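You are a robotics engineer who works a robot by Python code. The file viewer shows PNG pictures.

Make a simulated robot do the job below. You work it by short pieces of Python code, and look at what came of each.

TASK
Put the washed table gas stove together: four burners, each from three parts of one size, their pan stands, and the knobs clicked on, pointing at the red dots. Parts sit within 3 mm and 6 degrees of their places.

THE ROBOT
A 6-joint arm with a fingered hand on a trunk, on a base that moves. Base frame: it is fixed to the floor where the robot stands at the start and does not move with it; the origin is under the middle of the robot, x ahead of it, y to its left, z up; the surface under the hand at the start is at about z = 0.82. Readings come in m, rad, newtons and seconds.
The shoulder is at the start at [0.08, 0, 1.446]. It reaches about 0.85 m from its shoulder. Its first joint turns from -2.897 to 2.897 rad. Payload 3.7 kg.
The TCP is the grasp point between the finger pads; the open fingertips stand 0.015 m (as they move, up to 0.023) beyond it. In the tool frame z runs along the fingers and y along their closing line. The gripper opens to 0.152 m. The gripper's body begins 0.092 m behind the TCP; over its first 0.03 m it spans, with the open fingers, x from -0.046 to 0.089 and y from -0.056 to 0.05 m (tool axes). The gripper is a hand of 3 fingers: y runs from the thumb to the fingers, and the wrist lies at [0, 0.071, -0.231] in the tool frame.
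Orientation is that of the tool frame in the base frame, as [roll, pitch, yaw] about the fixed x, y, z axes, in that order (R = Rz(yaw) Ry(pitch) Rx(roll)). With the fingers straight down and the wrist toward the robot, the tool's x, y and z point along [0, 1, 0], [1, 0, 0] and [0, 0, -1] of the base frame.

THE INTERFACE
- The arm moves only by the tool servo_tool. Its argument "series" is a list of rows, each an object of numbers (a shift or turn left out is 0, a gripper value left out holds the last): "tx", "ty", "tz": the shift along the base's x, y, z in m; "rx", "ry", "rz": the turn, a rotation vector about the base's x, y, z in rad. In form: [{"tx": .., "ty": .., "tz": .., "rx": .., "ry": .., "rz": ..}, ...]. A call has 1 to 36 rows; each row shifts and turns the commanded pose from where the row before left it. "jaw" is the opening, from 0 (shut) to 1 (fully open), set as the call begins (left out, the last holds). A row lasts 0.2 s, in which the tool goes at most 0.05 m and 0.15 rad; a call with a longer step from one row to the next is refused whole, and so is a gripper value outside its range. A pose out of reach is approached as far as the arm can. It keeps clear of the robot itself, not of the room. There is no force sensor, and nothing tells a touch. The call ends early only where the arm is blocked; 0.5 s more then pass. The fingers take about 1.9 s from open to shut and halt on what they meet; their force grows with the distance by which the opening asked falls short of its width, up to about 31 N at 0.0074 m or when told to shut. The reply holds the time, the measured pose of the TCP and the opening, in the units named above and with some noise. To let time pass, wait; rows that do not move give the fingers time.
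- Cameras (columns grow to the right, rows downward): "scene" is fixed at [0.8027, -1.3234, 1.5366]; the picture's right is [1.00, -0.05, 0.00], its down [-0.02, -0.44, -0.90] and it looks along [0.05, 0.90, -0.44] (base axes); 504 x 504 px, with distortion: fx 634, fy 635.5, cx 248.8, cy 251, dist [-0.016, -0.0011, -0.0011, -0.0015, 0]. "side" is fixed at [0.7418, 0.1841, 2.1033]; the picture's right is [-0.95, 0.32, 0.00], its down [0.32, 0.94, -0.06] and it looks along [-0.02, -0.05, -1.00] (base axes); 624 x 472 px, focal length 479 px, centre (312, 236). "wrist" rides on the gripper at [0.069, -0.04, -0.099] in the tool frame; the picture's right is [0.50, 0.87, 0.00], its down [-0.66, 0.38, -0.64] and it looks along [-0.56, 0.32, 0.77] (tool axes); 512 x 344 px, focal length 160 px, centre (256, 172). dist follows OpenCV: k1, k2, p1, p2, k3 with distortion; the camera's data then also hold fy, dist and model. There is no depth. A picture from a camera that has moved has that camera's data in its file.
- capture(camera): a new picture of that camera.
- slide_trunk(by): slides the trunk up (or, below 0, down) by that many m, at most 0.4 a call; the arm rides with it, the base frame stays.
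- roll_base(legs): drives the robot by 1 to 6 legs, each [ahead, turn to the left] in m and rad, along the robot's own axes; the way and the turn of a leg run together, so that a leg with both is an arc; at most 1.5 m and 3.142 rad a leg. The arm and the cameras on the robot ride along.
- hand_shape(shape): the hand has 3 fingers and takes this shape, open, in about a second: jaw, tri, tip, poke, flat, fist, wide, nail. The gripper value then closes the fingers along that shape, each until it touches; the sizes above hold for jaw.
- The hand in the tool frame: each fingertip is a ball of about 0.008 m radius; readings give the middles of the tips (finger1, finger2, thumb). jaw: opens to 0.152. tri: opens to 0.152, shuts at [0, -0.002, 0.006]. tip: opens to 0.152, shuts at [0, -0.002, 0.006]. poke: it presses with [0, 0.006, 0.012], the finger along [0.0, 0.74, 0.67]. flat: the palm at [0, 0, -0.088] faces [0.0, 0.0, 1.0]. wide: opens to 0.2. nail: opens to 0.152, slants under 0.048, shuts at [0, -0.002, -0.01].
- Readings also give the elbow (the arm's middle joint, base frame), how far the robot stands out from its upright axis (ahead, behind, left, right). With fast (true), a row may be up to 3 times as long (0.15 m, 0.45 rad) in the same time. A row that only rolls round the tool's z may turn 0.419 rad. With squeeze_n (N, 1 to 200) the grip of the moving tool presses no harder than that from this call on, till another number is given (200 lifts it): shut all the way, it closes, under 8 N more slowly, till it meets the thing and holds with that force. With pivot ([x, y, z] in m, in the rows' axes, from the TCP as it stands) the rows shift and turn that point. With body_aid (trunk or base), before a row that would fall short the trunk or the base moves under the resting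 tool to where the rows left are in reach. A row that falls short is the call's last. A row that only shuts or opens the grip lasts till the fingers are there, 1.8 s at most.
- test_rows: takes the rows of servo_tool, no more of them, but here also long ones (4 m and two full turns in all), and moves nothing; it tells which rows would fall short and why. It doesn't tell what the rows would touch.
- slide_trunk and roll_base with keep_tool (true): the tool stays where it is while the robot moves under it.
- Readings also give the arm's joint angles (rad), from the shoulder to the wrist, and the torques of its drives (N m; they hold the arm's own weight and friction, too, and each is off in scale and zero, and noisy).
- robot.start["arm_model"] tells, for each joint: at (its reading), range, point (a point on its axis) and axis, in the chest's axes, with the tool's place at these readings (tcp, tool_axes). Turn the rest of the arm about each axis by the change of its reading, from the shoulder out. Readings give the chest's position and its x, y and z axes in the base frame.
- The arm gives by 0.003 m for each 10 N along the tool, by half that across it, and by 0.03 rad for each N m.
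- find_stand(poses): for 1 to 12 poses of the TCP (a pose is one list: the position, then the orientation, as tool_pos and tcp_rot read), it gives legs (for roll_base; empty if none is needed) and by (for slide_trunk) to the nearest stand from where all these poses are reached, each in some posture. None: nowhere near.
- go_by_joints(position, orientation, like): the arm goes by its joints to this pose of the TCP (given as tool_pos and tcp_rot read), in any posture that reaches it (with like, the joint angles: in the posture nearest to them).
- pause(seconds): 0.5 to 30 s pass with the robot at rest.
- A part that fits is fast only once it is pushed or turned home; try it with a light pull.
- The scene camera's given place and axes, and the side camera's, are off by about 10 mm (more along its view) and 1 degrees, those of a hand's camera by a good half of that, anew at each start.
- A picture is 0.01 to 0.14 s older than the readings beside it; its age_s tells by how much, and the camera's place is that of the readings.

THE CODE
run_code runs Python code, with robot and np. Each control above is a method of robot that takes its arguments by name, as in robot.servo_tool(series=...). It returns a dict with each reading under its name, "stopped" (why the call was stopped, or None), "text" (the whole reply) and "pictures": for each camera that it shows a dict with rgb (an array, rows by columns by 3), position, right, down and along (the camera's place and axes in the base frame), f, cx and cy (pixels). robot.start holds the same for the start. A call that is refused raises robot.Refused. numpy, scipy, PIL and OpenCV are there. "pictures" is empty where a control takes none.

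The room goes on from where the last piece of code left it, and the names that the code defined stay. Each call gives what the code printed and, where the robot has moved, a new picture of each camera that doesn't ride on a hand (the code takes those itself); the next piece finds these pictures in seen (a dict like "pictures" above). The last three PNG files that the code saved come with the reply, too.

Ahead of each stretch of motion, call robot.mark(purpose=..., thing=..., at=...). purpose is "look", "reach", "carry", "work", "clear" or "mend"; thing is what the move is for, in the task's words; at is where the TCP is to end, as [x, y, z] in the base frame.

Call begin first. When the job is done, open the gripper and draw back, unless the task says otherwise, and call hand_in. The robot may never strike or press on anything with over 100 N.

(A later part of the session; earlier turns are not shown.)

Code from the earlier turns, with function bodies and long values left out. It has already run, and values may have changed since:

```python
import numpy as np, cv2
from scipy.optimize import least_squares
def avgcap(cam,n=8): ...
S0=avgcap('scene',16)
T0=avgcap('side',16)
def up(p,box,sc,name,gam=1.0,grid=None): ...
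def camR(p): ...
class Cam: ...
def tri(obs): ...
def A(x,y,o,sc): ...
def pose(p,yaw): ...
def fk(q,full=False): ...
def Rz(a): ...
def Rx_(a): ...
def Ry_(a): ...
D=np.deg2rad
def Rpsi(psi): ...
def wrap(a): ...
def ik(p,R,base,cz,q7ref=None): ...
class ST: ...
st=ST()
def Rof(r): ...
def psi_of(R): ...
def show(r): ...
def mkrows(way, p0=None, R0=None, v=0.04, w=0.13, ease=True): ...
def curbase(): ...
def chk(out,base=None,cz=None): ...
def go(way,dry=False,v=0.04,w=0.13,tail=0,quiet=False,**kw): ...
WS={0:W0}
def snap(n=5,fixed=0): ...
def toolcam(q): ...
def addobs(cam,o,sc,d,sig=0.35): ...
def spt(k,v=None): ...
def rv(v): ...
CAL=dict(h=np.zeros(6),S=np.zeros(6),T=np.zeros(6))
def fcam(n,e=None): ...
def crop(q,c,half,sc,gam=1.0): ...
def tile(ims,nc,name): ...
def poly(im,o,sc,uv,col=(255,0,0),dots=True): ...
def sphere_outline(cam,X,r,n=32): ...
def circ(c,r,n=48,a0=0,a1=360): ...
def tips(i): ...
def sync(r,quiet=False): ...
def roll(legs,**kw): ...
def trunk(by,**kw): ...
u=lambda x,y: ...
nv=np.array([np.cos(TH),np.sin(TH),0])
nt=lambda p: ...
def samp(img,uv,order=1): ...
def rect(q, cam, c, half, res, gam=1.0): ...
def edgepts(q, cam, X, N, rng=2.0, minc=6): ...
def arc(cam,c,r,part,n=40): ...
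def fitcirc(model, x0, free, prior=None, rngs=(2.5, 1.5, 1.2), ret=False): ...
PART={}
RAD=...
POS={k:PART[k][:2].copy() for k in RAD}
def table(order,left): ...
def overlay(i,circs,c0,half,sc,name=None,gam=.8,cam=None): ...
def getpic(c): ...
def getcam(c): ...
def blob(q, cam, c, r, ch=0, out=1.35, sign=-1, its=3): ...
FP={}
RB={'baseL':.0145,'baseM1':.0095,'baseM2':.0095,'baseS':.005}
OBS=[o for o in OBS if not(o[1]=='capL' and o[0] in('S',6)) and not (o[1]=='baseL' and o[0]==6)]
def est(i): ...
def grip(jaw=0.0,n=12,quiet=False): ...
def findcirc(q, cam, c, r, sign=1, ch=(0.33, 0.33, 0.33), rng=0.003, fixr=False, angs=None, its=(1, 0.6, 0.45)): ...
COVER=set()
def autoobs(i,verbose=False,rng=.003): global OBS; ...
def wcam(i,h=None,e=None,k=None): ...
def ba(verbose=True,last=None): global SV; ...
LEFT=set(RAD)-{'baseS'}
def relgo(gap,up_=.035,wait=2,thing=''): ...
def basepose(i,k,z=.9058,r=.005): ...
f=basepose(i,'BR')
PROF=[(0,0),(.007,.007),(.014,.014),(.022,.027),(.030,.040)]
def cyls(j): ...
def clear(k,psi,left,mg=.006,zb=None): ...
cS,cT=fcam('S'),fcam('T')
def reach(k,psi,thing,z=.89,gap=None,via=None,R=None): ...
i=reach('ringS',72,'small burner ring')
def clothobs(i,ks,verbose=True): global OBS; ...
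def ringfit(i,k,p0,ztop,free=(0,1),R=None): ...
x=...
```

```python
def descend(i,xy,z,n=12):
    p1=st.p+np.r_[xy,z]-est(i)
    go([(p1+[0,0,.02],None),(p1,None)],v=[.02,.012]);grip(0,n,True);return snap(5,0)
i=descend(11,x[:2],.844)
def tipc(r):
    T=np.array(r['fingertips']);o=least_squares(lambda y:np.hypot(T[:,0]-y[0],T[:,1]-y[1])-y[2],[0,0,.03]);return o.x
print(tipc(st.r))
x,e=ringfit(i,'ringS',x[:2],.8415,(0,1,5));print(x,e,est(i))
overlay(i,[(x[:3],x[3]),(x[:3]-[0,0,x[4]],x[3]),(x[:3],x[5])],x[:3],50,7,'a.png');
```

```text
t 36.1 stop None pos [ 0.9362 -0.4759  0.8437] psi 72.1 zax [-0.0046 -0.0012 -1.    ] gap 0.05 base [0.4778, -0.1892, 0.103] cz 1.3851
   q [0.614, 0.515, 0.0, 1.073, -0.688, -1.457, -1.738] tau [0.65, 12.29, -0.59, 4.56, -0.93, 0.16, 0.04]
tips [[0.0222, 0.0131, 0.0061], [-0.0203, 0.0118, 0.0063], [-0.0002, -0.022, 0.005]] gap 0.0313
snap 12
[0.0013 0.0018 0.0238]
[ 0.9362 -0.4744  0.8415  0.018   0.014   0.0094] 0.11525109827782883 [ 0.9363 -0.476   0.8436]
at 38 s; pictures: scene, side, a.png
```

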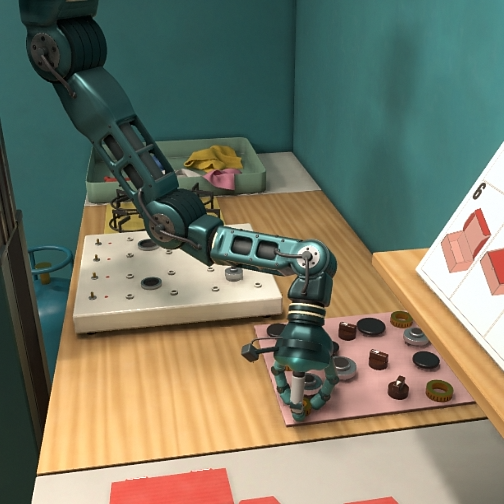

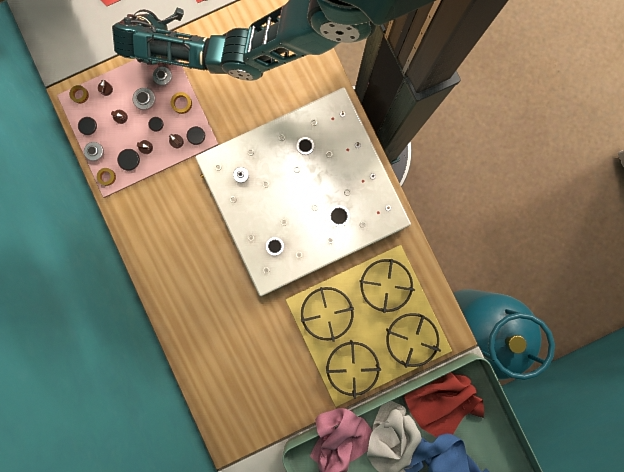

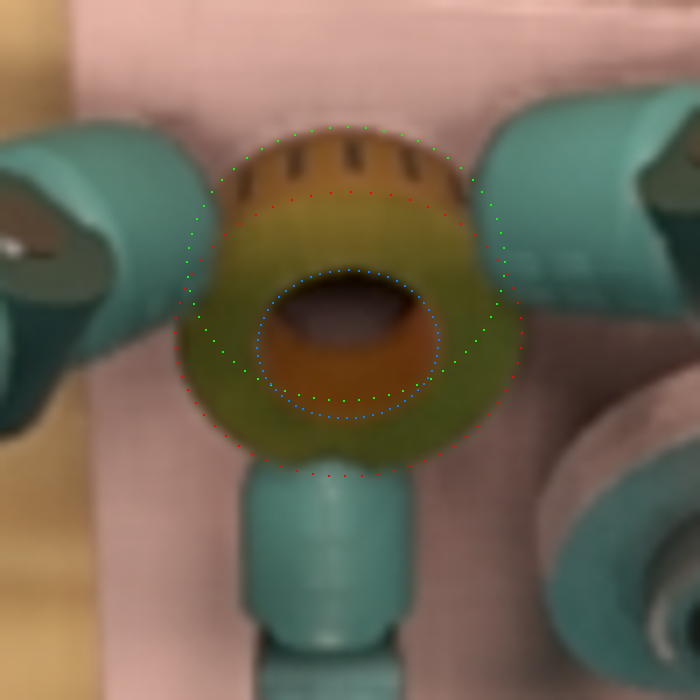

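```python
def inhand(i,X):
    q=WS[i];e=CAL.get(i,np.zeros(6));return (rv(e[3:])@q['R']).T@(np.array(X)-est(i))
def fromhand(i,l):
    q=WS[i];e=CAL.get(i,np.zeros(6));return est(i)+(rv(e[3:])@q['R'])@l
HOLD=inhand(i,x[:3]);print(HOLD);LEFT.discard('ringS')
AXIS={'BR':spt('BR')[:2]+[.0008,-.0008]}
def carry(tgt,psi,thing,zfin,via=None,zc=None,lift=.03):
    # tgt: where the TCP is to hover
    robot.mark(purpose='carry',thing=thing,at=[float(tgt[0]),float(tgt[1]),float(zfin)])
    p=st.p;ps0=psi_of(st.R)%360;tgt=np.array(tgt);zc=tgt[2]+.022 if zc is None else zc;d=tgt[:2]-p[:2];dn=d/np.linalg.norm(d)
    mid=[(np.r_[p[:2]+dn*.06,min(zc,p[2]+.09)],Rpsi(ps0+(psi-ps0)*.06/np.linalg.norm(d))),(np.r_[tgt[:2]-dn*.015,zc],Rpsi(psi))] if via is None else via
    way=[(p+[0,0,lift],None)]+mid+[(tgt+[0,0,.014],Rpsi(psi)),(tgt,Rpsi(psi))]
    v=[.025]+[.045]*len(mid)+[.025,.012]
    s_=chk(mkrows(way,v=v)[1]);print(s_)
    assert 'UNREACH' not in s_ and float(s_.split()[2])>0.02 and float(s_.split()[4])>1.0
    go(way,v=v);i=snap(6,0);print(autoobs(i));ba(False);print('pose corr',CAL.get(i,np.zeros(6))*1000);return i
off=Rpsi(155)@HOLD
i=carry(np.r_[AXIS['BR']-off[:2],.935],155,'small burner ring',.9146)
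X=fromhand(i,HOLD);x,e=ringfit(i,'ringS',X[:2],X[2],(0,1,5));print(X,x,e,'corr',AXIS['BR']-x[:2])
B0=np.r_[AXIS['BR'],.9058]
overlay(i,[(x[:3],x[3]),(x[:3]-[0,0,x[4]],x[3]),(x[:3],x[5]),(B0,.005),(B0-[0,0,.007],.02),(B0-[0,0,.017],.02)],x[:3]-[0,0,.015],45,9,'a.png');
```

```text
[0.0006 0.0015 0.0021]
n=16 minmargin 0.24 elbowz 1.042 maxdq 0.24 dmax 0.556
t 41.3 stop None pos [ 0.8371 -0.086   0.937 ] psi 155.1 zax [ 0.0028 -0.0002 -1.    ] gap 0.0313 base [0.4778, -0.1892, 0.103] cz 1.3851
   q [-0.431, -0.052, 0.0, 2.248, -0.567, -1.721, -2.4] tau [0.38, 4.42, -0.25, 5.24, -0.69, 0.52, 0.0]
snap 13
['BR_br', 'BR_fr', 'FR', 'FR_br', 'FR_fl', 'dot1']
pose corr [-0.9057  0.2396 -0.1244 -0.0678 -0.1247 -0.0424]
[ 0.8346 -0.0856  0.9348] [ 0.8348 -0.0856  0.9348  0.018   0.014   0.0097] 0.18688722113902181 corr [ 0.0015 -0.0006]
at 41 s; pictures: scene, side, a.png
```

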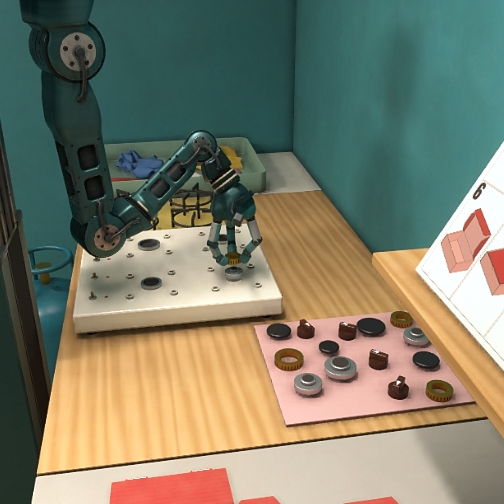

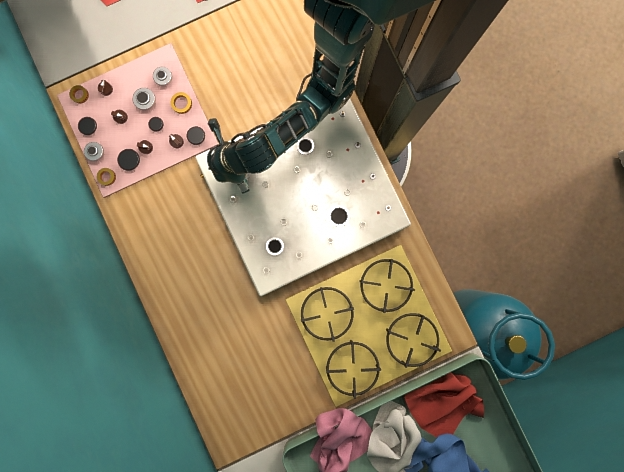

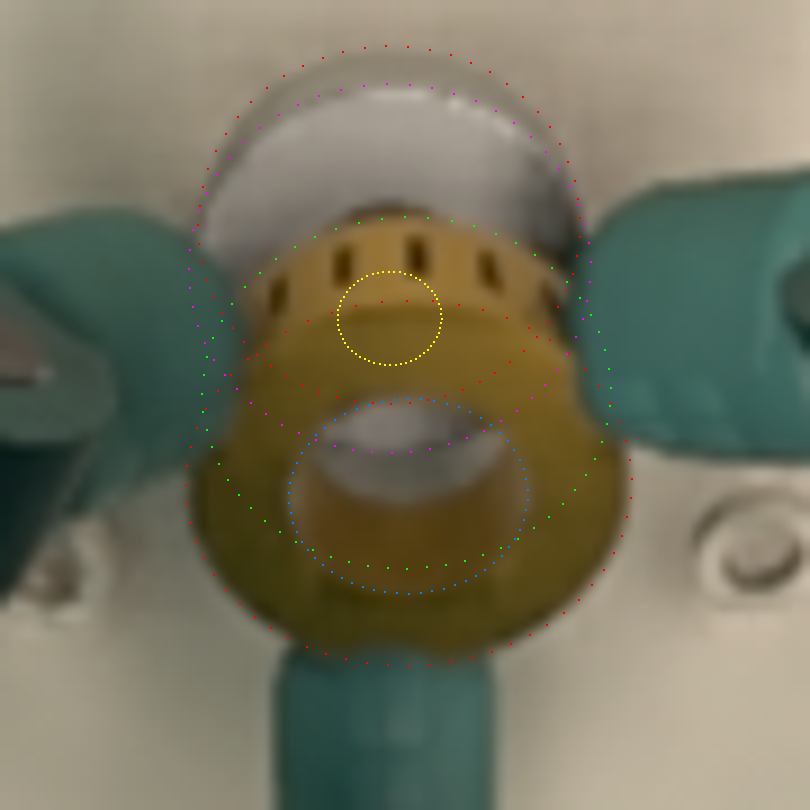

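```python
def step(d,v=.008):
    d=np.array(d,float);go([(st.p+[d[0],d[1],d[2]*.5],None),(st.p+d,None)],v=v);i=snap(6,0);autoobs(i);ba(False);print('pose corr',CAL.get(i,np.zeros(6))*1000,'est',est(i));return i
i=step(np.r_[AXIS['BR']-x[:2],-.0125])
X=fromhand(i,HOLD);x,e=ringfit(i,'ringS',X[:2],X[2],(0,1,5));print(X,x,e,'corr',AXIS['BR']-x[:2])
overlay(i,[(x[:3],x[3]),(x[:3]-[0,0,x[4]],x[3]),(x[:3],x[5]),(B0,.005),(B0-[0,0,.007],.02),(B0-[0,0,.017],.02)],x[:3]-[0,0,.015],45,7,'a.png');
```

```text
t 42.4 stop None pos [ 0.839  -0.0864  0.9247] psi 155.1 zax [ 0.0036  0.0016 -1.    ] gap 0.0317 base [0.4778, -0.1892, 0.103] cz 1.3851
   q [-0.421, -0.066, 0.0, 2.21, -0.557, -1.674, -2.379] tau [0.32, 4.69, 0.26, 4.5, -0.75, 0.55, 0.0]
snap 14
pose corr [-0.1998 -0.5525 -0.0701 -0.3104  0.2871 -0.4366] est [ 0.8388 -0.087   0.9246]
[ 0.8372 -0.0868  0.9225] [ 0.8375 -0.0866  0.9225  0.018   0.014   0.0095] 0.14489635137646786 corr [-0.0013  0.0005]
at 42 s; pictures: scene, side, a.png
```

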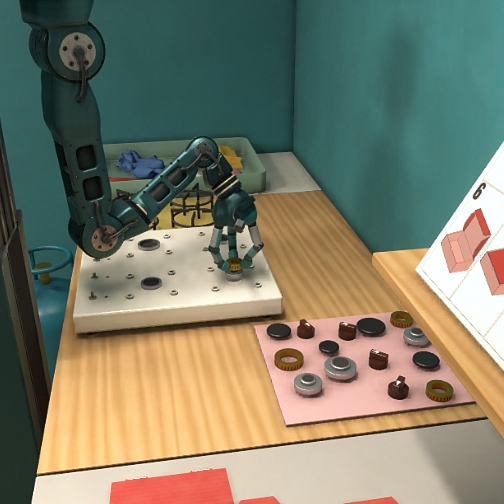

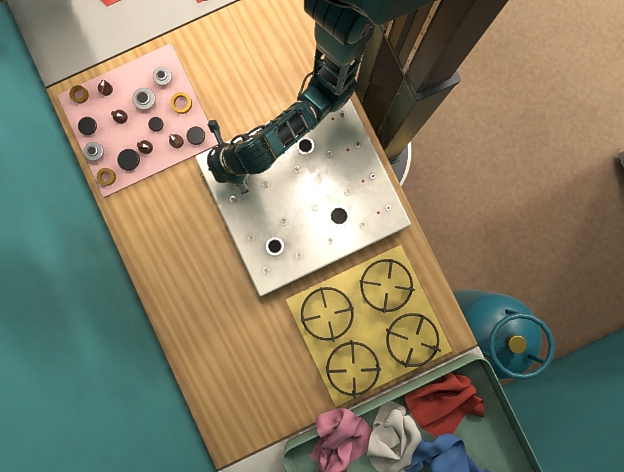

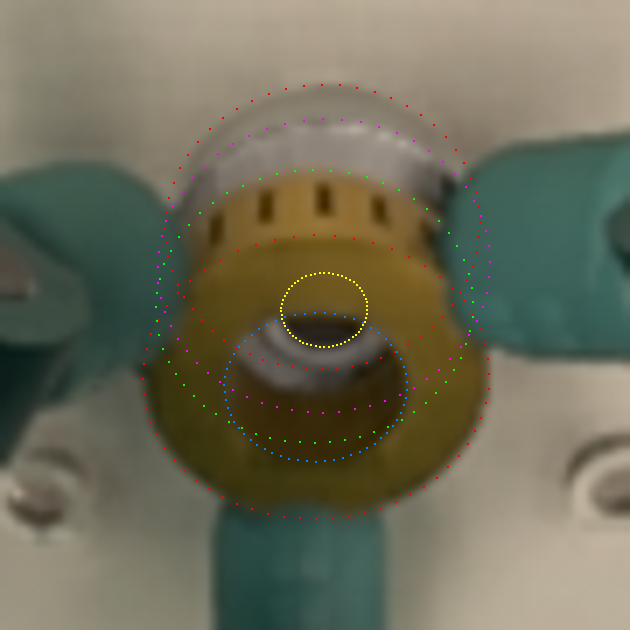

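```python
d=(AXIS['BR']-x[:2])*.8
go([(st.p+[d[0],d[1],-.002],None),(st.p+[d[0],d[1],-.0105],None)],v=.004)
i=snap(6,0);autoobs(i);ba(False);print('est',est(i))
X=fromhand(i,HOLD);x,e=ringfit(i,'ringS',X[:2],X[2],(0,1,5));print(X,x,e,'corr',AXIS['BR']-x[:2])
overlay(i,[(x[:3],x[3]),(x[:3]-[0,0,x[4]],x[3]),(x[:3],x[5]),(B0,.005),(B0-[0,0,.007],.02),(B0-[0,0,.017],.02)],x[:3]-[0,0,.015],45,7,'a.png');
```

```text
t 43.7 stop None pos [ 0.8375 -0.0854  0.9138] psi 155.1 zax [ 0.0036  0.0016 -1.    ] gap 0.0318 base [0.4778, -0.1892, 0.103] cz 1.3852
   q [-0.426, -0.084, 0.0, 2.182, -0.559, -1.637, -2.351] tau [0.69, 4.91, -0.63, 4.08, -0.66, 0.4, -0.04]
snap 15
est [ 0.8373 -0.086   0.9137]
[ 0.8358 -0.0859  0.9116] [ 0.8357 -0.0856  0.9116  0.018   0.014   0.0088] 0.18544688847705737 corr [ 0.0005 -0.0006]
at 44 s; pictures: scene, side, a.png
```

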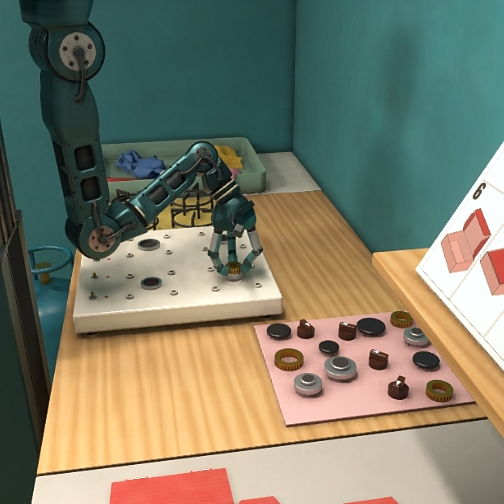

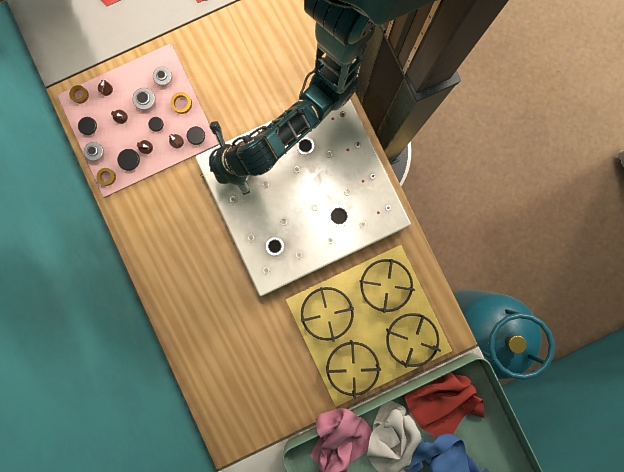

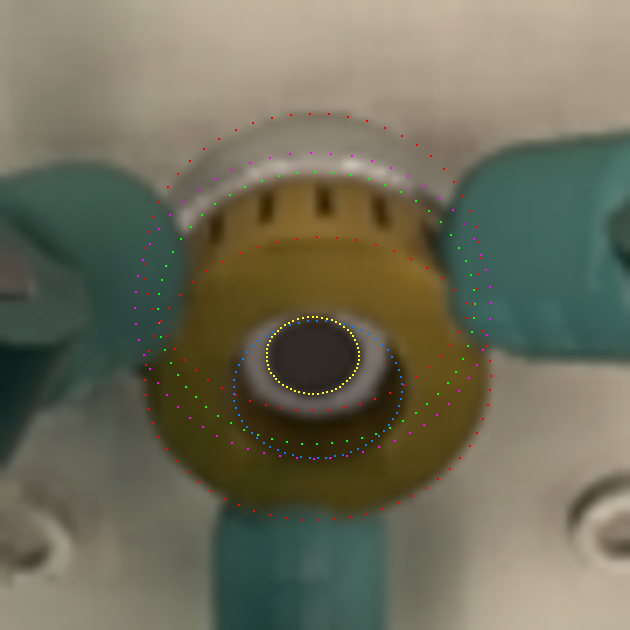

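```python
relgo(.050,thing='small burner ring')
i=snap(5,0);autoobs(i);ba(False)
x,e=ringfit(i,'ringS',AXIS['BR'],.9118,(0,1,5));print(x,e,x[:2]-spt('BR')[:2])
x2,e=ringfit(i,'ringS',AXIS['BR'],.9118,(0,1,2,5));print(x2,e)
overlay(i,[(x[:3],x[3]),(x[:3]-[0,0,x[4]],x[3]),(x[:3],x[5]),(B0,.005),(B0-[0,0,.007],.02),(B0-[0,0,.017],.02)],x[:3]-[0,0,.01],35,8,'a.png');
AXIS['BRr']=x[:3].copy()
table(['baseL','capS','ringL','capL'],LEFT);table(['baseL','ringL','capS','baseM2','ringM2','capL'],LEFT)
```

```text
t 46.0 stop None pos [ 0.8378 -0.0853  0.949 ] psi 155.1 zax [ 0.0045  0.0012 -1.    ] gap 0.052 base [0.4778, -0.1892, 0.103] cz 1.3851
   q [-0.428, -0.035, 0.0, 2.281, -0.569, -1.763, -2.429] tau [1.14, 5.41, -0.02, 3.35, -0.58, 0.36, -0.08]
snap 16
[ 0.8358 -0.0856  0.9118  0.018   0.014   0.0078] 0.19559830842961157 [ 0.0003 -0.0004]
[ 0.8358 -0.0851  0.9107  0.018   0.014   0.0079] 0.11606353544447222
baseL    60: +1/1.36 70: -5/1.38 80: -6/1.40 90: -2/1.42 100: +6/1.44 110:+12/1.44 120:+10/1.46 130: +2/1.46 140: -4/1.46 150: -7/1.46 160: -7/----
capS     60: -5/1.40 70: -5/1.42 80: -1/1.44 90: +7/1.44 100: +7/1.46 110: -1/1.46 120: -8/1.46 130:-10/1.46 140:-10/1.46 150: -7/1.46 160: +1/----
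ringL    60:+21/1.46 70:+19/1.46 80:+10/1.46 90: +3/1.46 100: -2/1.46 110: -2/1.46 120: +1/1.46 130: +7/1.46 140:+16/1.46 150:+13/---- 160:+12/----
capL     60: -1/---- 70: -6/---- 80: -7/1.26 90: -6/1.28 100: -0/1.32 110: -3/1.34 120: -5/1.36 130: -5/1.38 140: -2/1.40 150: +1/1.40 160: +4/1.40
baseL    60: +1/1.36 70: -5/1.38 80: -6/1.40 90: -2/1.42 100: +6/1.44 110:+12/1.44 120:+10/1.46 130: +2/1.46 140: -4/1.46 150: -7/1.46 160: -7/----
ringL    60:+16/1.46 70:+11/1.46 80: +8/1.46 90: +3/1.46 100: -2/1.46 110: -2/1.46 120: +1/1.46 130: +7/1.46 140:+16/1.46 150:+13/---- 160:+12/----
capS     60: -5/1.40 70: -5/1.42 80: -1/1.44 90: +7/1.44 100: +7/1.46 110: -1/1.46 120: -8/1.46 130:-10/1.46 140:-10/1.46 150: -7/1.46 160: +1/----
baseM2   60:-15/---- 70:-15/---- 80:-13/---- 90: -9/---- 100: -3/---- 110: +3/---- 120: +9/---- 130: +8/1.16 140: +2/1.20 150: -2/1.22 160: -8/1.24
ringM2   60:-11/---- 70:-11/---- 80: -9/---- 90: -6/---- 100: -0/---- 110: +3/---- 120: -3/1.16 130: -5/1.22 140: -5/1.24 150: -5/1.26 160: -4/1.28
capL     60:+34/---- 70:+26/---- 80:+22/1.26 90:+18/1.28 100: +7/1.32 110: -3/1.34 120: -5/1.36 130: -5/1.38 140: -2/1.40 150: +8/1.40 160:+19/1.40
at 46 s; pictures: scene, side, a.png
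```

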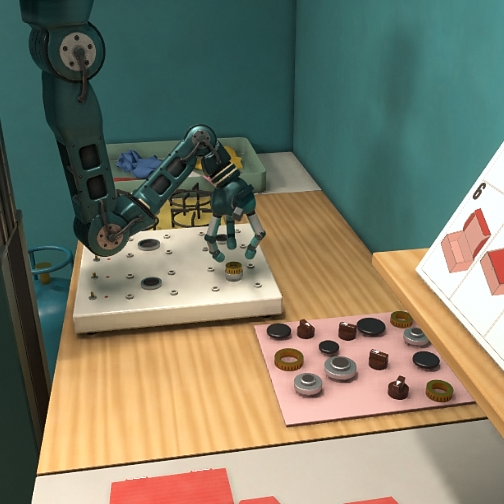

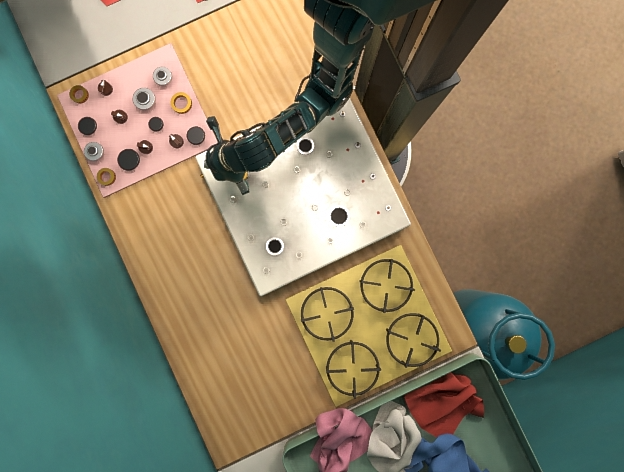

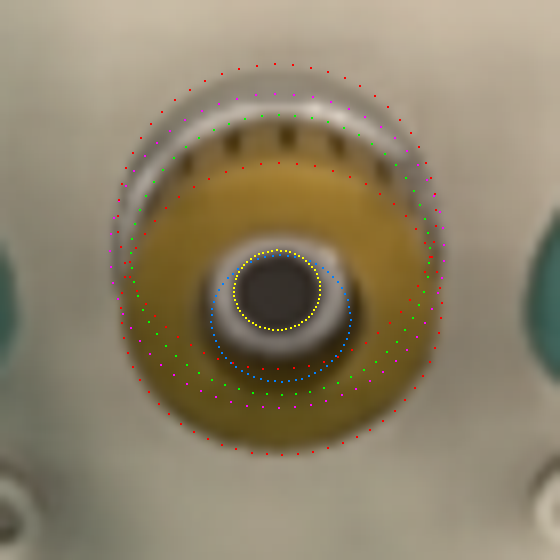

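```python
def sh_xy():
    b,_=curbase();return np.array(b[:2])+0.0799*np.array([np.cos(b[2]),np.sin(b[2])])
def polar(p):
    d=np.array(p[:2])-sh_xy();return np.hypot(*d),np.degrees(np.arctan2(d[1],d[0]))
def swing(p0,ps0,p1,ps1,zf,n=6,bulge=0.0):
    # path in polar coordinates about the shoulder; zf(f) gives the height
    r0,a0=polar(p0);r1,a1=polar(p1);w=[]
    for f in np.linspace(0,1,n+1)[1:]:
        r=r0+(r1-r0)*f+bulge*4*f*(1-f);a=a0+(a1-a0)*f
        w.append((np.r_[sh_xy()+r*np.array([np.cos(D(a)),np.sin(D(a))]),zf(f)],Rpsi(ps0+(ps1-ps0)*f)))
    return w
for k in ('FL','FR','BL','BR'): print(k,polar(spt(k)))
for cz in (1.385,1.43):
  for ps in (205,215,225):
    w=swing(POS['baseL'],112,spt('FL'),ps,lambda f:min(.96,.88+.3*f))+[(np.r_[spt('FL')[:2],.90],None)]
    print(cz,ps,chk(mkrows(w,np.r_[POS['baseL'],.847],Rpsi(112))[1],cz=cz))
```

```text
FL (np.float64(0.28450357822873806), np.float64(74.38779155172858))
FR (np.float64(0.1247220135650594), np.float64(37.14544939202892))
BL (np.float64(0.38983707019911074), np.float64(49.0790984547267))
BR (np.float64(0.29425539237912635), np.float64(19.014765385744813))
1.385 205 n=21 minmargin 0.15 elbowz 1.042 maxdq 0.14 dmax 0.551
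1.385 215 n=21 minmargin 0.21 elbowz 1.042 maxdq 0.15 dmax 0.551
1.385 225 n=21 minmargin 0.18 elbowz 1.042 maxdq 0.16 dmax 0.551
1.43 205 n=21 minmargin 0.31 elbowz 1.087 maxdq 0.17 dmax 0.577
1.43 215 n=21 minmargin 0.33 elbowz 1.087 maxdq 0.17 dmax 0.577
1.43 225 n=21 minmargin 0.31 elbowz 1.087 maxdq 0.18 dmax 0.577
at 46 s; pictures: none, as the robot has not moved
```

```python
i=reach('baseL',112,'large burner base',z=.893)
def basefit(i,k,p0,z):
    f=findcirc(WS[i],wcam(i),np.r_[p0[:2],z],RB[k]+.0003,1,rng=.003);return f
ZB=FP['baseL'][2];f=basefit(i,'baseL',POS['baseL'],ZB);print(f,f[0][:2]-POS['baseL'],est(i))
X=f[0];overlay(i,[(X,f[1]),(X-[0,0,.007],.030),(X-[0,0,.017],.030)],X,(130,90),4,'a.png');
```

```text
n=10 minmargin 0.26 elbowz 1.043 maxdq 0.19 dmax 0.527
t 48.5 stop None pos [ 1.0218 -0.378   0.8941] psi 112.0 zax [-0.0014 -0.0045 -1.    ] gap 0.0737 base [0.4778, -0.1892, 0.103] cz 1.3851
   q [0.389, 0.496, 0.0, 1.293, -0.545, -1.344, -2.241] tau [0.45, 12.28, -0.06, 5.01, -0.86, 0.45, 0.04]
snap 17
(array([ 1.0225, -0.3769,  0.8547]), np.float64(0.01465401897627698), np.float64(0.9375), 0.09500191768267441, 35.42182680130005, 12.87855494383031) [ 0.0007 -0.0004] [ 1.0218 -0.378   0.8941]
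at 48 s; pictures: scene, side, a.png
```

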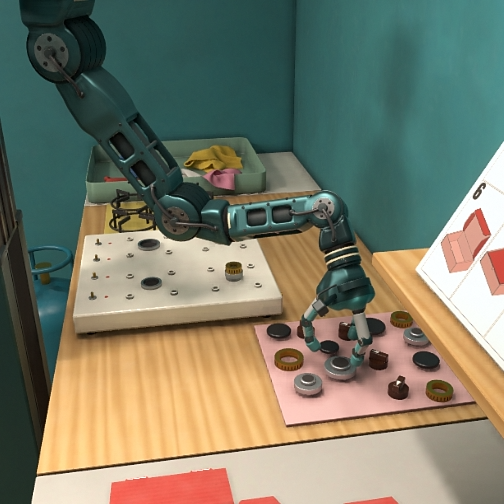

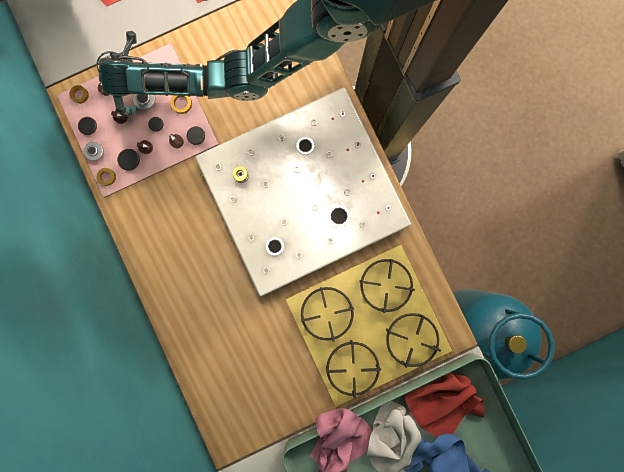

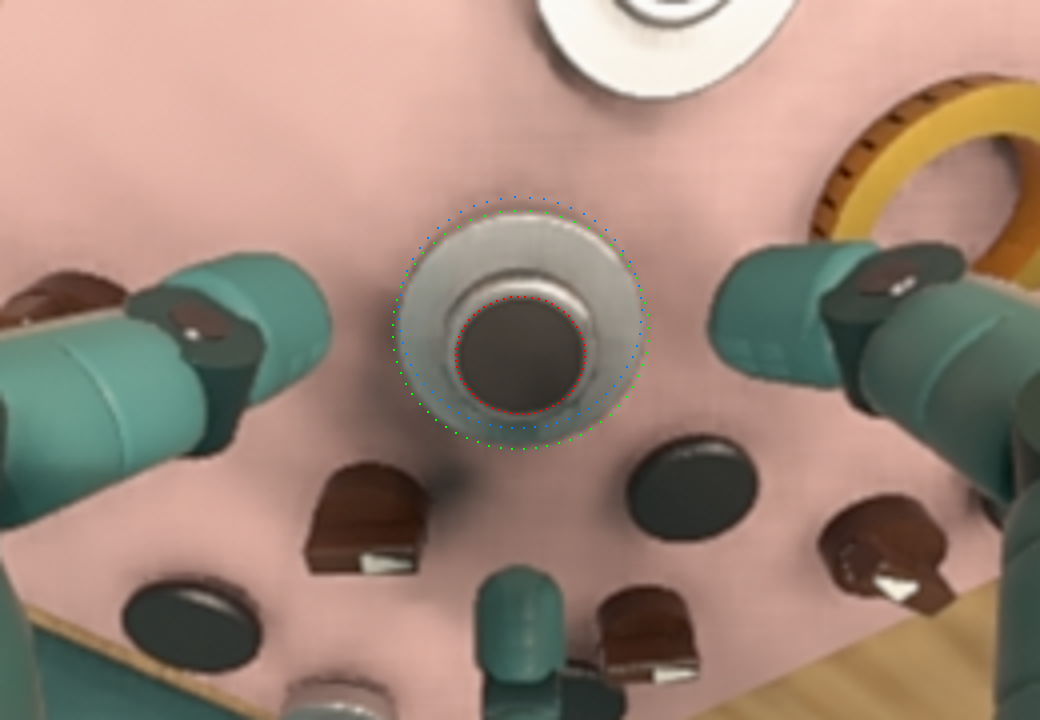

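```python
OBS.append([i,'baseL',wcam(i).proj(f[0]),.2]);clothobs(i,['capS','capM1'],False);ba(False)
i=descend(i,FP['baseL'][:2],.8478)
clothobs(i,['capS','capM1']);ba(False);ZB=FP['baseL'][2]
f=basefit(i,'baseL',est(i),ZB);HOLD=inhand(i,f[0]);print(f[1:3],HOLD,tipc(st.r),CAL.get(i))
X=f[0];overlay(i,[(X,f[1]),(X-[0,0,.007],.0293),(X-[0,0,.017],.0293)],X,(80,60),5,'a.png');
```

```text
t 49.7 stop None pos [ 1.021  -0.3756  0.847 ] psi 112.0 zax [ 0.0008 -0.0046 -1.    ] gap 0.0737 base [0.4778, -0.1892, 0.103] cz 1.3851
   q [0.382, 0.496, 0.0, 1.115, -0.578, -1.196, -2.136] tau [0.18, 12.13, -0.55, 5.25, -0.75, 0.3, 0.08]
tips [[0.0307, 0.0182, 0.0056], [-0.0301, 0.0177, 0.0057], [-0.0003, -0.0346, 0.0058]] gap 0.0536
snap 18
capS [-0.5895  0.9229] [ 0.02    0.75    0.2358 50.3715] True
capM1 [ 2.9348 -3.6866] [0.0293 0.375  0.2128 3.7179] False
(np.float64(0.015490720145386935), np.float64(0.5625)) [ 0.0028 -0.0005 -0.0081] [0.0004 0.0005 0.0351] [ 0.0004 -0.0002 -0.0002 -0.     -0.     -0.    ]
at 51 s; pictures: scene, side, a.png
```

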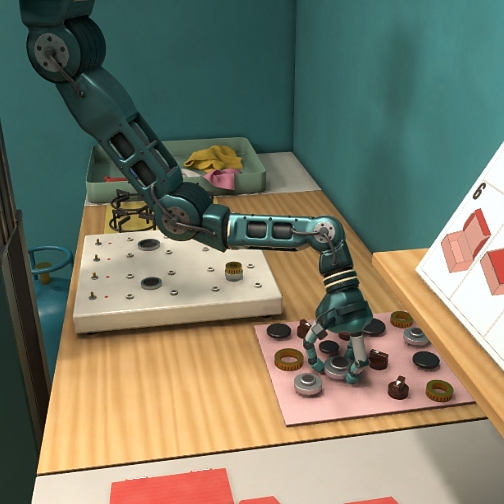

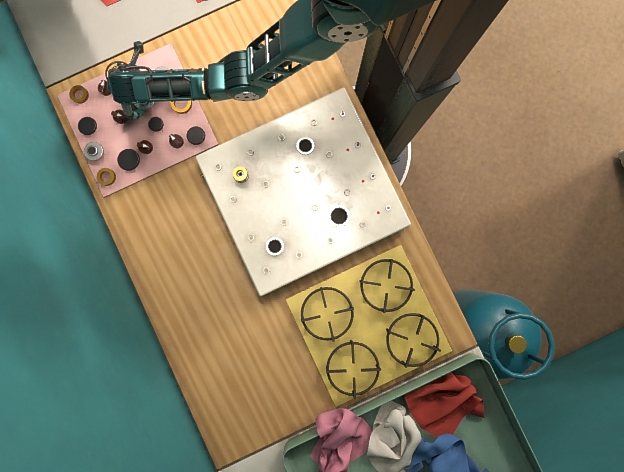

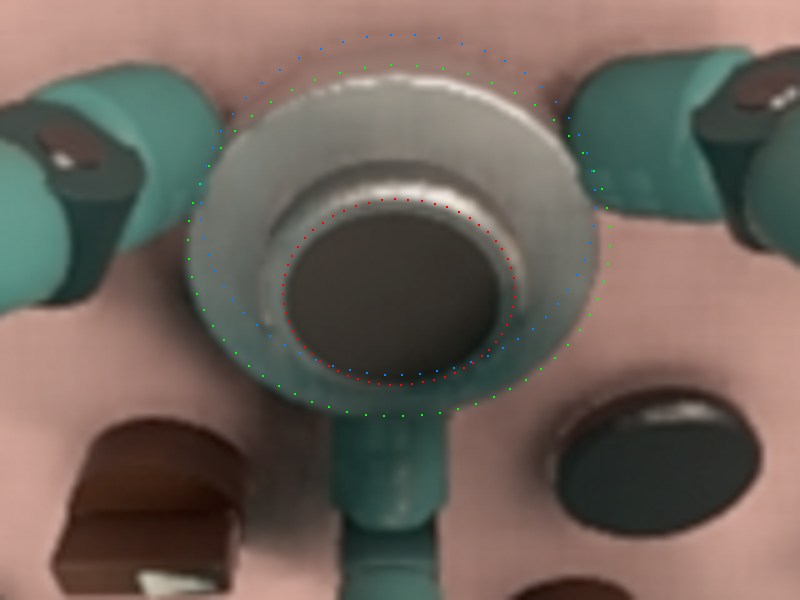

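```python
RB.update(baseL=.0146,baseM1=.0101,baseM2=.0101,baseS=.0052);RAD['baseL']=.0293;RAD['baseM1']=RAD['baseM2']=.0247
def basefit(i,k,p0,z,rng=.002):
    q=WS[i];c=wcam(i);X=np.r_[p0[:2],z]
    ins=np.median(samp(q['f32'],c.proj(circ(X,RB[k]*.5))).mean(1))
    q2=dict(f32=np.minimum(q['f32'],ins*1.9+8))
    return findcirc(q2,c,X,RB[k],1,rng=rng)
f=basefit(i,'baseL',est(i),ZB);HOLD=inhand(i,f[0]);print(f[1:3],HOLD,tipc(st.r));LEFT.discard('baseL')
def carry2(tgt,psi,thing,zfin,zc,lift=.03,bulge=0.0,dry=False,n=6,rise=.3):
    p=st.p;ps0=psi_of(st.R)%360;tgt=np.array(tgt)
    p0=p+[0,0,lift];w=swing(p0,ps0,tgt,psi,lambda f:min(zc,p0[2]+rise*f) if f<1 else tgt[2]+.016,n,bulge)
    way=[(p0,None)]+w+[(tgt,Rpsi(psi))];v=[.025]+[.048]*len(w)+[.014]
    s_=chk(mkrows(way,v=v,w=.145)[1]);print(s_)
    if dry: return
    assert 'UNREACH' not in s_ and float(s_.split()[2])>0.02 and float(s_.split()[4])>1.0
    robot.mark(purpose='carry',thing=thing,at=[float(tgt[0]),float(tgt[1]),float(zfin)])
    go(way,v=v,w=.145);i=snap(6,0);print(autoobs(i));ba(False);print('pose corr',CAL.get(i,np.zeros(6))*1000,'est-cmd',est(i)-st.p);return i
off=Rpsi(215)@HOLD
i=carry2(np.r_[spt('FL')[:2]-off[:2],.9165],215,'large burner base',.898,.96)
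X=fromhand(i,HOLD);f=basefit(i,'baseL',X,X[2]);X=f[0];print(X,f[1:3],'corr',spt('FL')-X)
overlay(i,[(X,f[1]),(X-[0,0,.007],.0293),(X-[0,0,.017],.0293),(spt('FL'),.0217)],X,(200,110),3,'a.png');
```

```text
(np.float64(0.01449415260905527), np.float64(1.0)) [ 0.0017 -0.0007 -0.0081] [0.0004 0.0005 0.0351]
n=19 minmargin 0.25 elbowz 1.042 maxdq 0.15 dmax 0.551
t 55.3 stop None pos [0.6346 0.0944 0.9188] psi -145.1 zax [-0.0011  0.0005 -1.    ] gap 0.0536 base [0.4778, -0.1892, 0.103] cz 1.3851
   q [-1.388, -0.117, 0.0, 2.239, -0.518, -1.623, -2.423] tau [0.7, 5.16, -0.57, 5.11, -0.62, 0.53, 0.04]
!! err [0.0023 0.0004 0.0023] None
snap 19
['FL_br', 'FR_fl', 'dot1', 'dot2', 'dot3']
pose corr [-0.5221 -0.3992 -0.1851  0.1265  0.036   0.3233] est-cmd [ 0.0018 -0.      0.0021]
[0.6355 0.0936 0.9267] (np.float64(0.014016593466758724), np.float64(1.0)) corr [-0.0016 -0.0005 -0.0387]
at 55 s; pictures: scene, side, a.png
```

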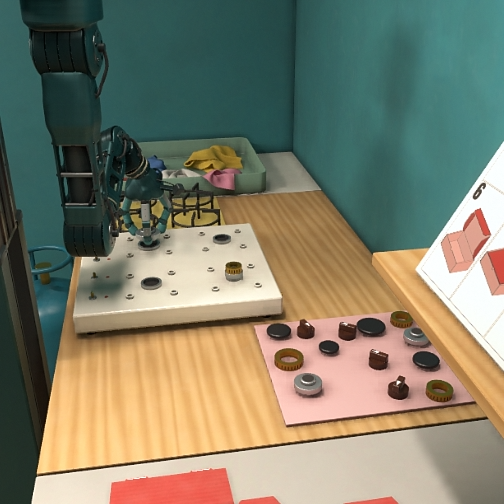

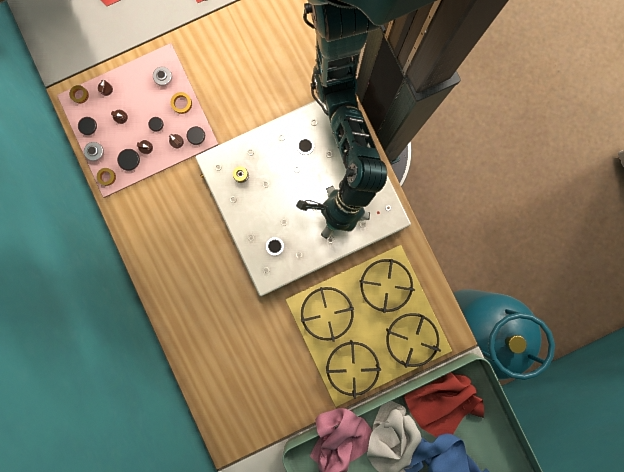

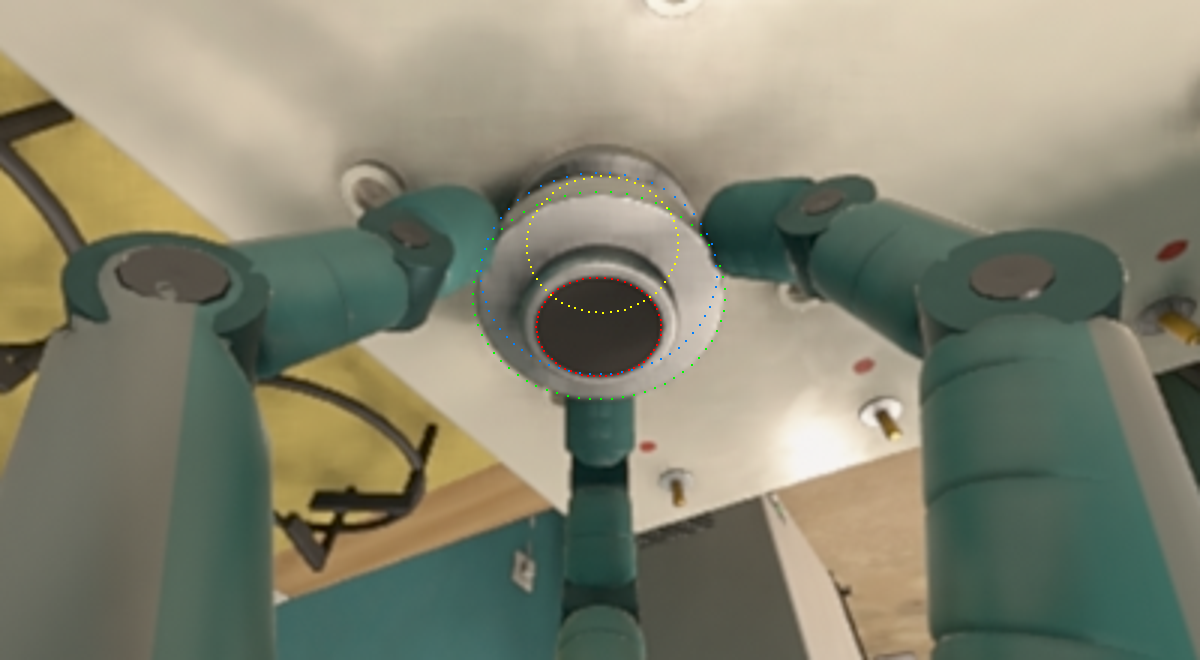

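```python
def fuse(i,X,tc,w=.5):
    # slide the seen centre along its ray toward the centre of the fingertips
    l=inhand(i,X);cp=inhand(i,wcam(i).pos);d=(l-cp)/(l[2]-cp[2]);h=d[:2]
    return l+d*w*((tc[:2]-l[:2])@h)/(h@h)
TC=np.mean([tipc(WS[j]['r']) for j in (18,19)],0);HOLD=fuse(i,X,TC);print(TC,HOLD)
X=fromhand(i,HOLD);d=spt('FL')[:2]-X[:2];print(d)
i=step(np.r_[d*.5,-.008])
X=fromhand(i,HOLD);f=basefit(i,'baseL',X,X[2]);X=f[0];print(X,f[1:3],'corr',spt('FL')-X)
```

```text
[0.0002 0.0003 0.0349] [ 0.0005 -0.0006 -0.0072]
[-0.001  -0.0008]
t 56.2 stop None pos [0.6326 0.095  0.9123] psi -145.1 zax [-0.0022  0.0021 -1.    ] gap 0.0532 base [0.4778, -0.1892, 0.103] cz 1.3851
   q [-1.396, -0.127, 0.0, 2.218, -0.522, -1.597, -2.4] tau [0.6, 4.03, -0.56, 4.7, -0.71, 0.49, 0.06]
!! err [0.0008 0.0014 0.0038] None
snap 20
pose corr [-0.529  -0.9993 -1.229   0.0542 -0.1112 -0.0689] est [0.6321 0.094  0.9111]
[0.6327 0.0938 0.9183] (np.float64(0.014184176413600019), np.float64(1.0)) corr [ 0.0012 -0.0005 -0.0301]
at 56 s; pictures: scene, side
```

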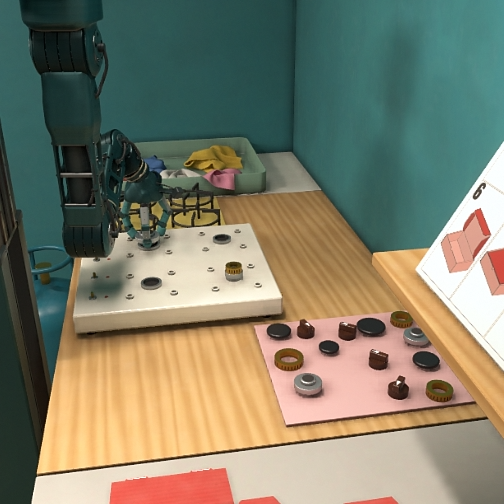

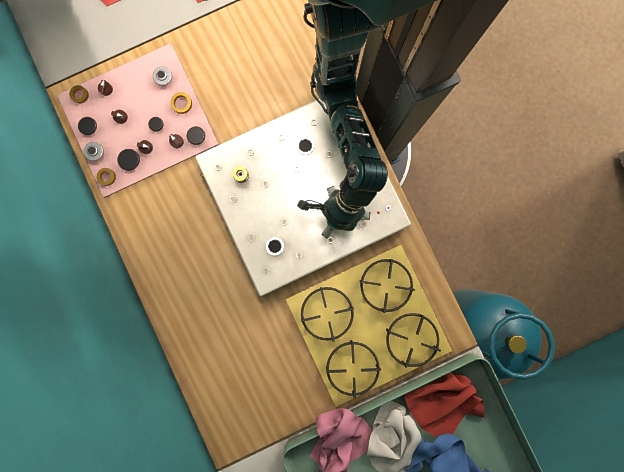

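```python
def seat(d,dz,v=.0045):
    go([(st.p+[d[0],d[1],-.002],None),(st.p+[d[0],d[1],dz],None)],v=v)
    i=snap(6,0);autoobs(i);ba(False);print('est',est(i),'est-cmd',est(i)-st.p,'tips',tipc(st.r));return i
px0=wcam(i).proj(X)
i=seat([.0008,-.0004],-.0138)
X=fromhand(i,HOLD);f=basefit(i,'baseL',X,X[2]);X=f[0];print(X,f[1:3],'corr',spt('FL')-X,'pixel shift',wcam(i).proj(X)-px0)
overlay(i,[(X,f[1]),(X-[0,0,.007],.0293),(X-[0,0,.017],.0293)],X,(70,60),5,'a.png');
```

```text
t 57.7 stop None pos [0.633  0.0937 0.8988] psi -145.2 zax [-0.0012  0.0028 -1.    ] gap 0.054 base [0.4778, -0.1892, 0.103] cz 1.3852
   q [-1.391, -0.143, 0.0, 2.178, -0.52, -1.546, -2.375] tau [0.05, 3.08, -0.1, 3.17, -0.42, 0.21, 0.02]
!! err [0.0004 0.0005 0.0041] None
snap 21
est [0.6333 0.0937 0.8977] est-cmd [0.0007 0.0004 0.003 ] tips [-0.0001  0.0002  0.0348]
[0.6332 0.0937 0.9049] (np.float64(0.014283652241857164), np.float64(1.0)) corr [ 0.0007 -0.0004 -0.0167] pixel shift [0.101  0.8762]
at 58 s; pictures: scene, side, a.png
```

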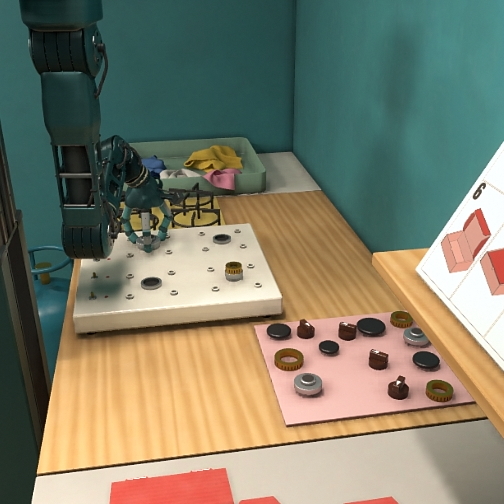

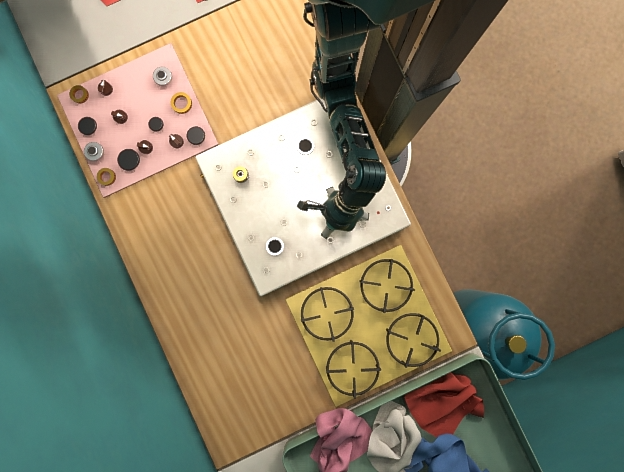

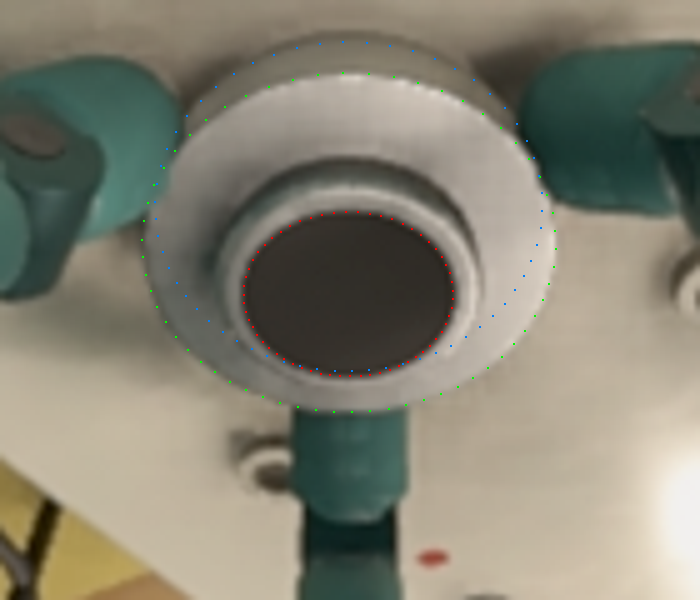

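```python
COVER.add('FL')
def go(way,dry=False,v=0.04,w=0.13,tail=0,quiet=False,**kw):
    rows,out=mkrows(way,v=v,w=w)
    rows+= [dict(tx=0.0)]*tail
    if dry:
        print(chk(out));print(robot.test_rows(series=rows)['text']);return
    r=robot.servo_tool(series=rows,**kw)
    st.p,st.R=out[-1];st.r=r;st.log.append({k:v for k,v in r.items() if k!='pictures'})
    if not quiet: show(r)
    e=np.array(r['tool_pos'])-st.p
    if r['stopped'] or np.linalg.norm(e)>0.006: print('!! err',e,r['stopped'])
    if r['stopped']: raise RuntimeError(r['stopped'])
    return r
relgo(.071,up_=.04,thing='large burner base')
i=snap(5,0);print(autoobs(i));ba(False);f=basefit(i,'baseL',spt('FL'),.9058);print('rel socket',f[0]-spt('FL'),f[1:3]);AXIS['FL']=f[0][:2].copy()
X=f[0];overlay(i,[(X,f[1]),(X-[0,0,.007],.0293),(X-[0,0,.017],.0293)],X,(60,50),5,'a.png');
def reach2(k,psi,thing,z=.888,gap=None,zc=.955,bulge=0.0,R=None,zfin=.845,dry=False,xy=None):
    gap=2*RAD[k]+.012 if gap is None else gap
    p0=st.p;p1=np.r_[POS[k] if xy is None else xy,z];ps0=psi_of(st.R)%360
    way=swing(p0,ps0,p1,psi,lambda f:min(zc,p0[2]+.15*f,z+.2*(1-f)),6,bulge)
    if R is not None: way[-1]=(way[-1][0],R)
    s_=chk(mkrows(way,v=.048,w=.145)[1]);print(s_)
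    if dry: return
    assert 'UNREACH' not in s_ and float(s_.split()[2])>0.02 and float(s_.split()[4])>1.0
    robot.mark(purpose='reach',thing=thing,at=[float(p1[0]),float(p1[1]),zfin])
    go(way,v=.048,w=.145,jaw=(gap+.001)/.152)
    return snap(5,0)
for k in FP:
    if k in LEFT: POS[k]=FP[k][:2].copy()
i=reach2('capS',95,'small burner cap')
def capfit(i,k,p0,ztop,free=(0,1)):
    c=wcam(i)
    m=lambda x:[(WS[i],c,[x[0],x[1],x[2]-.001],x[3],(100,260)),(WS[i],c,[x[0],x[1],x[2]-x[4]],x[3],(-70,70))]
    return fitcirc(m,[p0[0],p0[1],ztop,RAD[k],.004],free,rngs=(3,2,1.2))
for fr in ((0,1),(0,1,3,4)):
    x,e=capfit(i,'capS',POS['capS'],.840,fr);print(x,e,x[:2]-POS['capS'])
overlay(i,[(x[:3]-[0,0,.001],x[3]),(x[:3]-[0,0,x[4]],x[3])],x[:3],(130,90),4,'b.png');
```

```text
t 60.1 stop None pos [0.6323 0.0943 0.9356] psi -145.2 zax [-0.0012  0.0028 -1.    ] gap 0.073 base [0.4778, -0.1892, 0.103] cz 1.3851
   q [-1.398, -0.096, 0.0, 2.29, -0.525, -1.688, -2.45] tau [-0.46, 4.75, -0.04, 4.38, -0.77, 0.41, 0.09]
snap 22
['FL_br', 'FL_fl', 'FR_fl', 'dot2', 'dot3']
rel socket [-0.0001  0.0002  0.0176] (np.float64(0.014006482025398576), np.float64(1.0))
n=16 minmargin 0.20 elbowz 1.042 maxdq 0.12 dmax 0.525
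t 63.8 stop None pos [ 1.0127 -0.3023  0.8902] psi 94.6 zax [ 0.0038  0.0029 -1.    ] gap 0.0509 base [0.4778, -0.1892, 0.103] cz 1.3851
   q [0.211, 0.485, 0.0, 1.295, -0.682, -1.609, -1.852] tau [-0.61, 12.13, -0.18, 4.42, -0.94, 0.16, 0.11]
snap 23
[ 1.0123 -0.3016  0.84    0.02    0.004 ] 0.19720128012342866 [-0.0006  0.0004]
[ 1.0125 -0.3014  0.84    0.0196  0.0062] 0.09781494061264948 [-0.0003  0.0006]
at 64 s; pictures: scene, side, a.png, b.png
```

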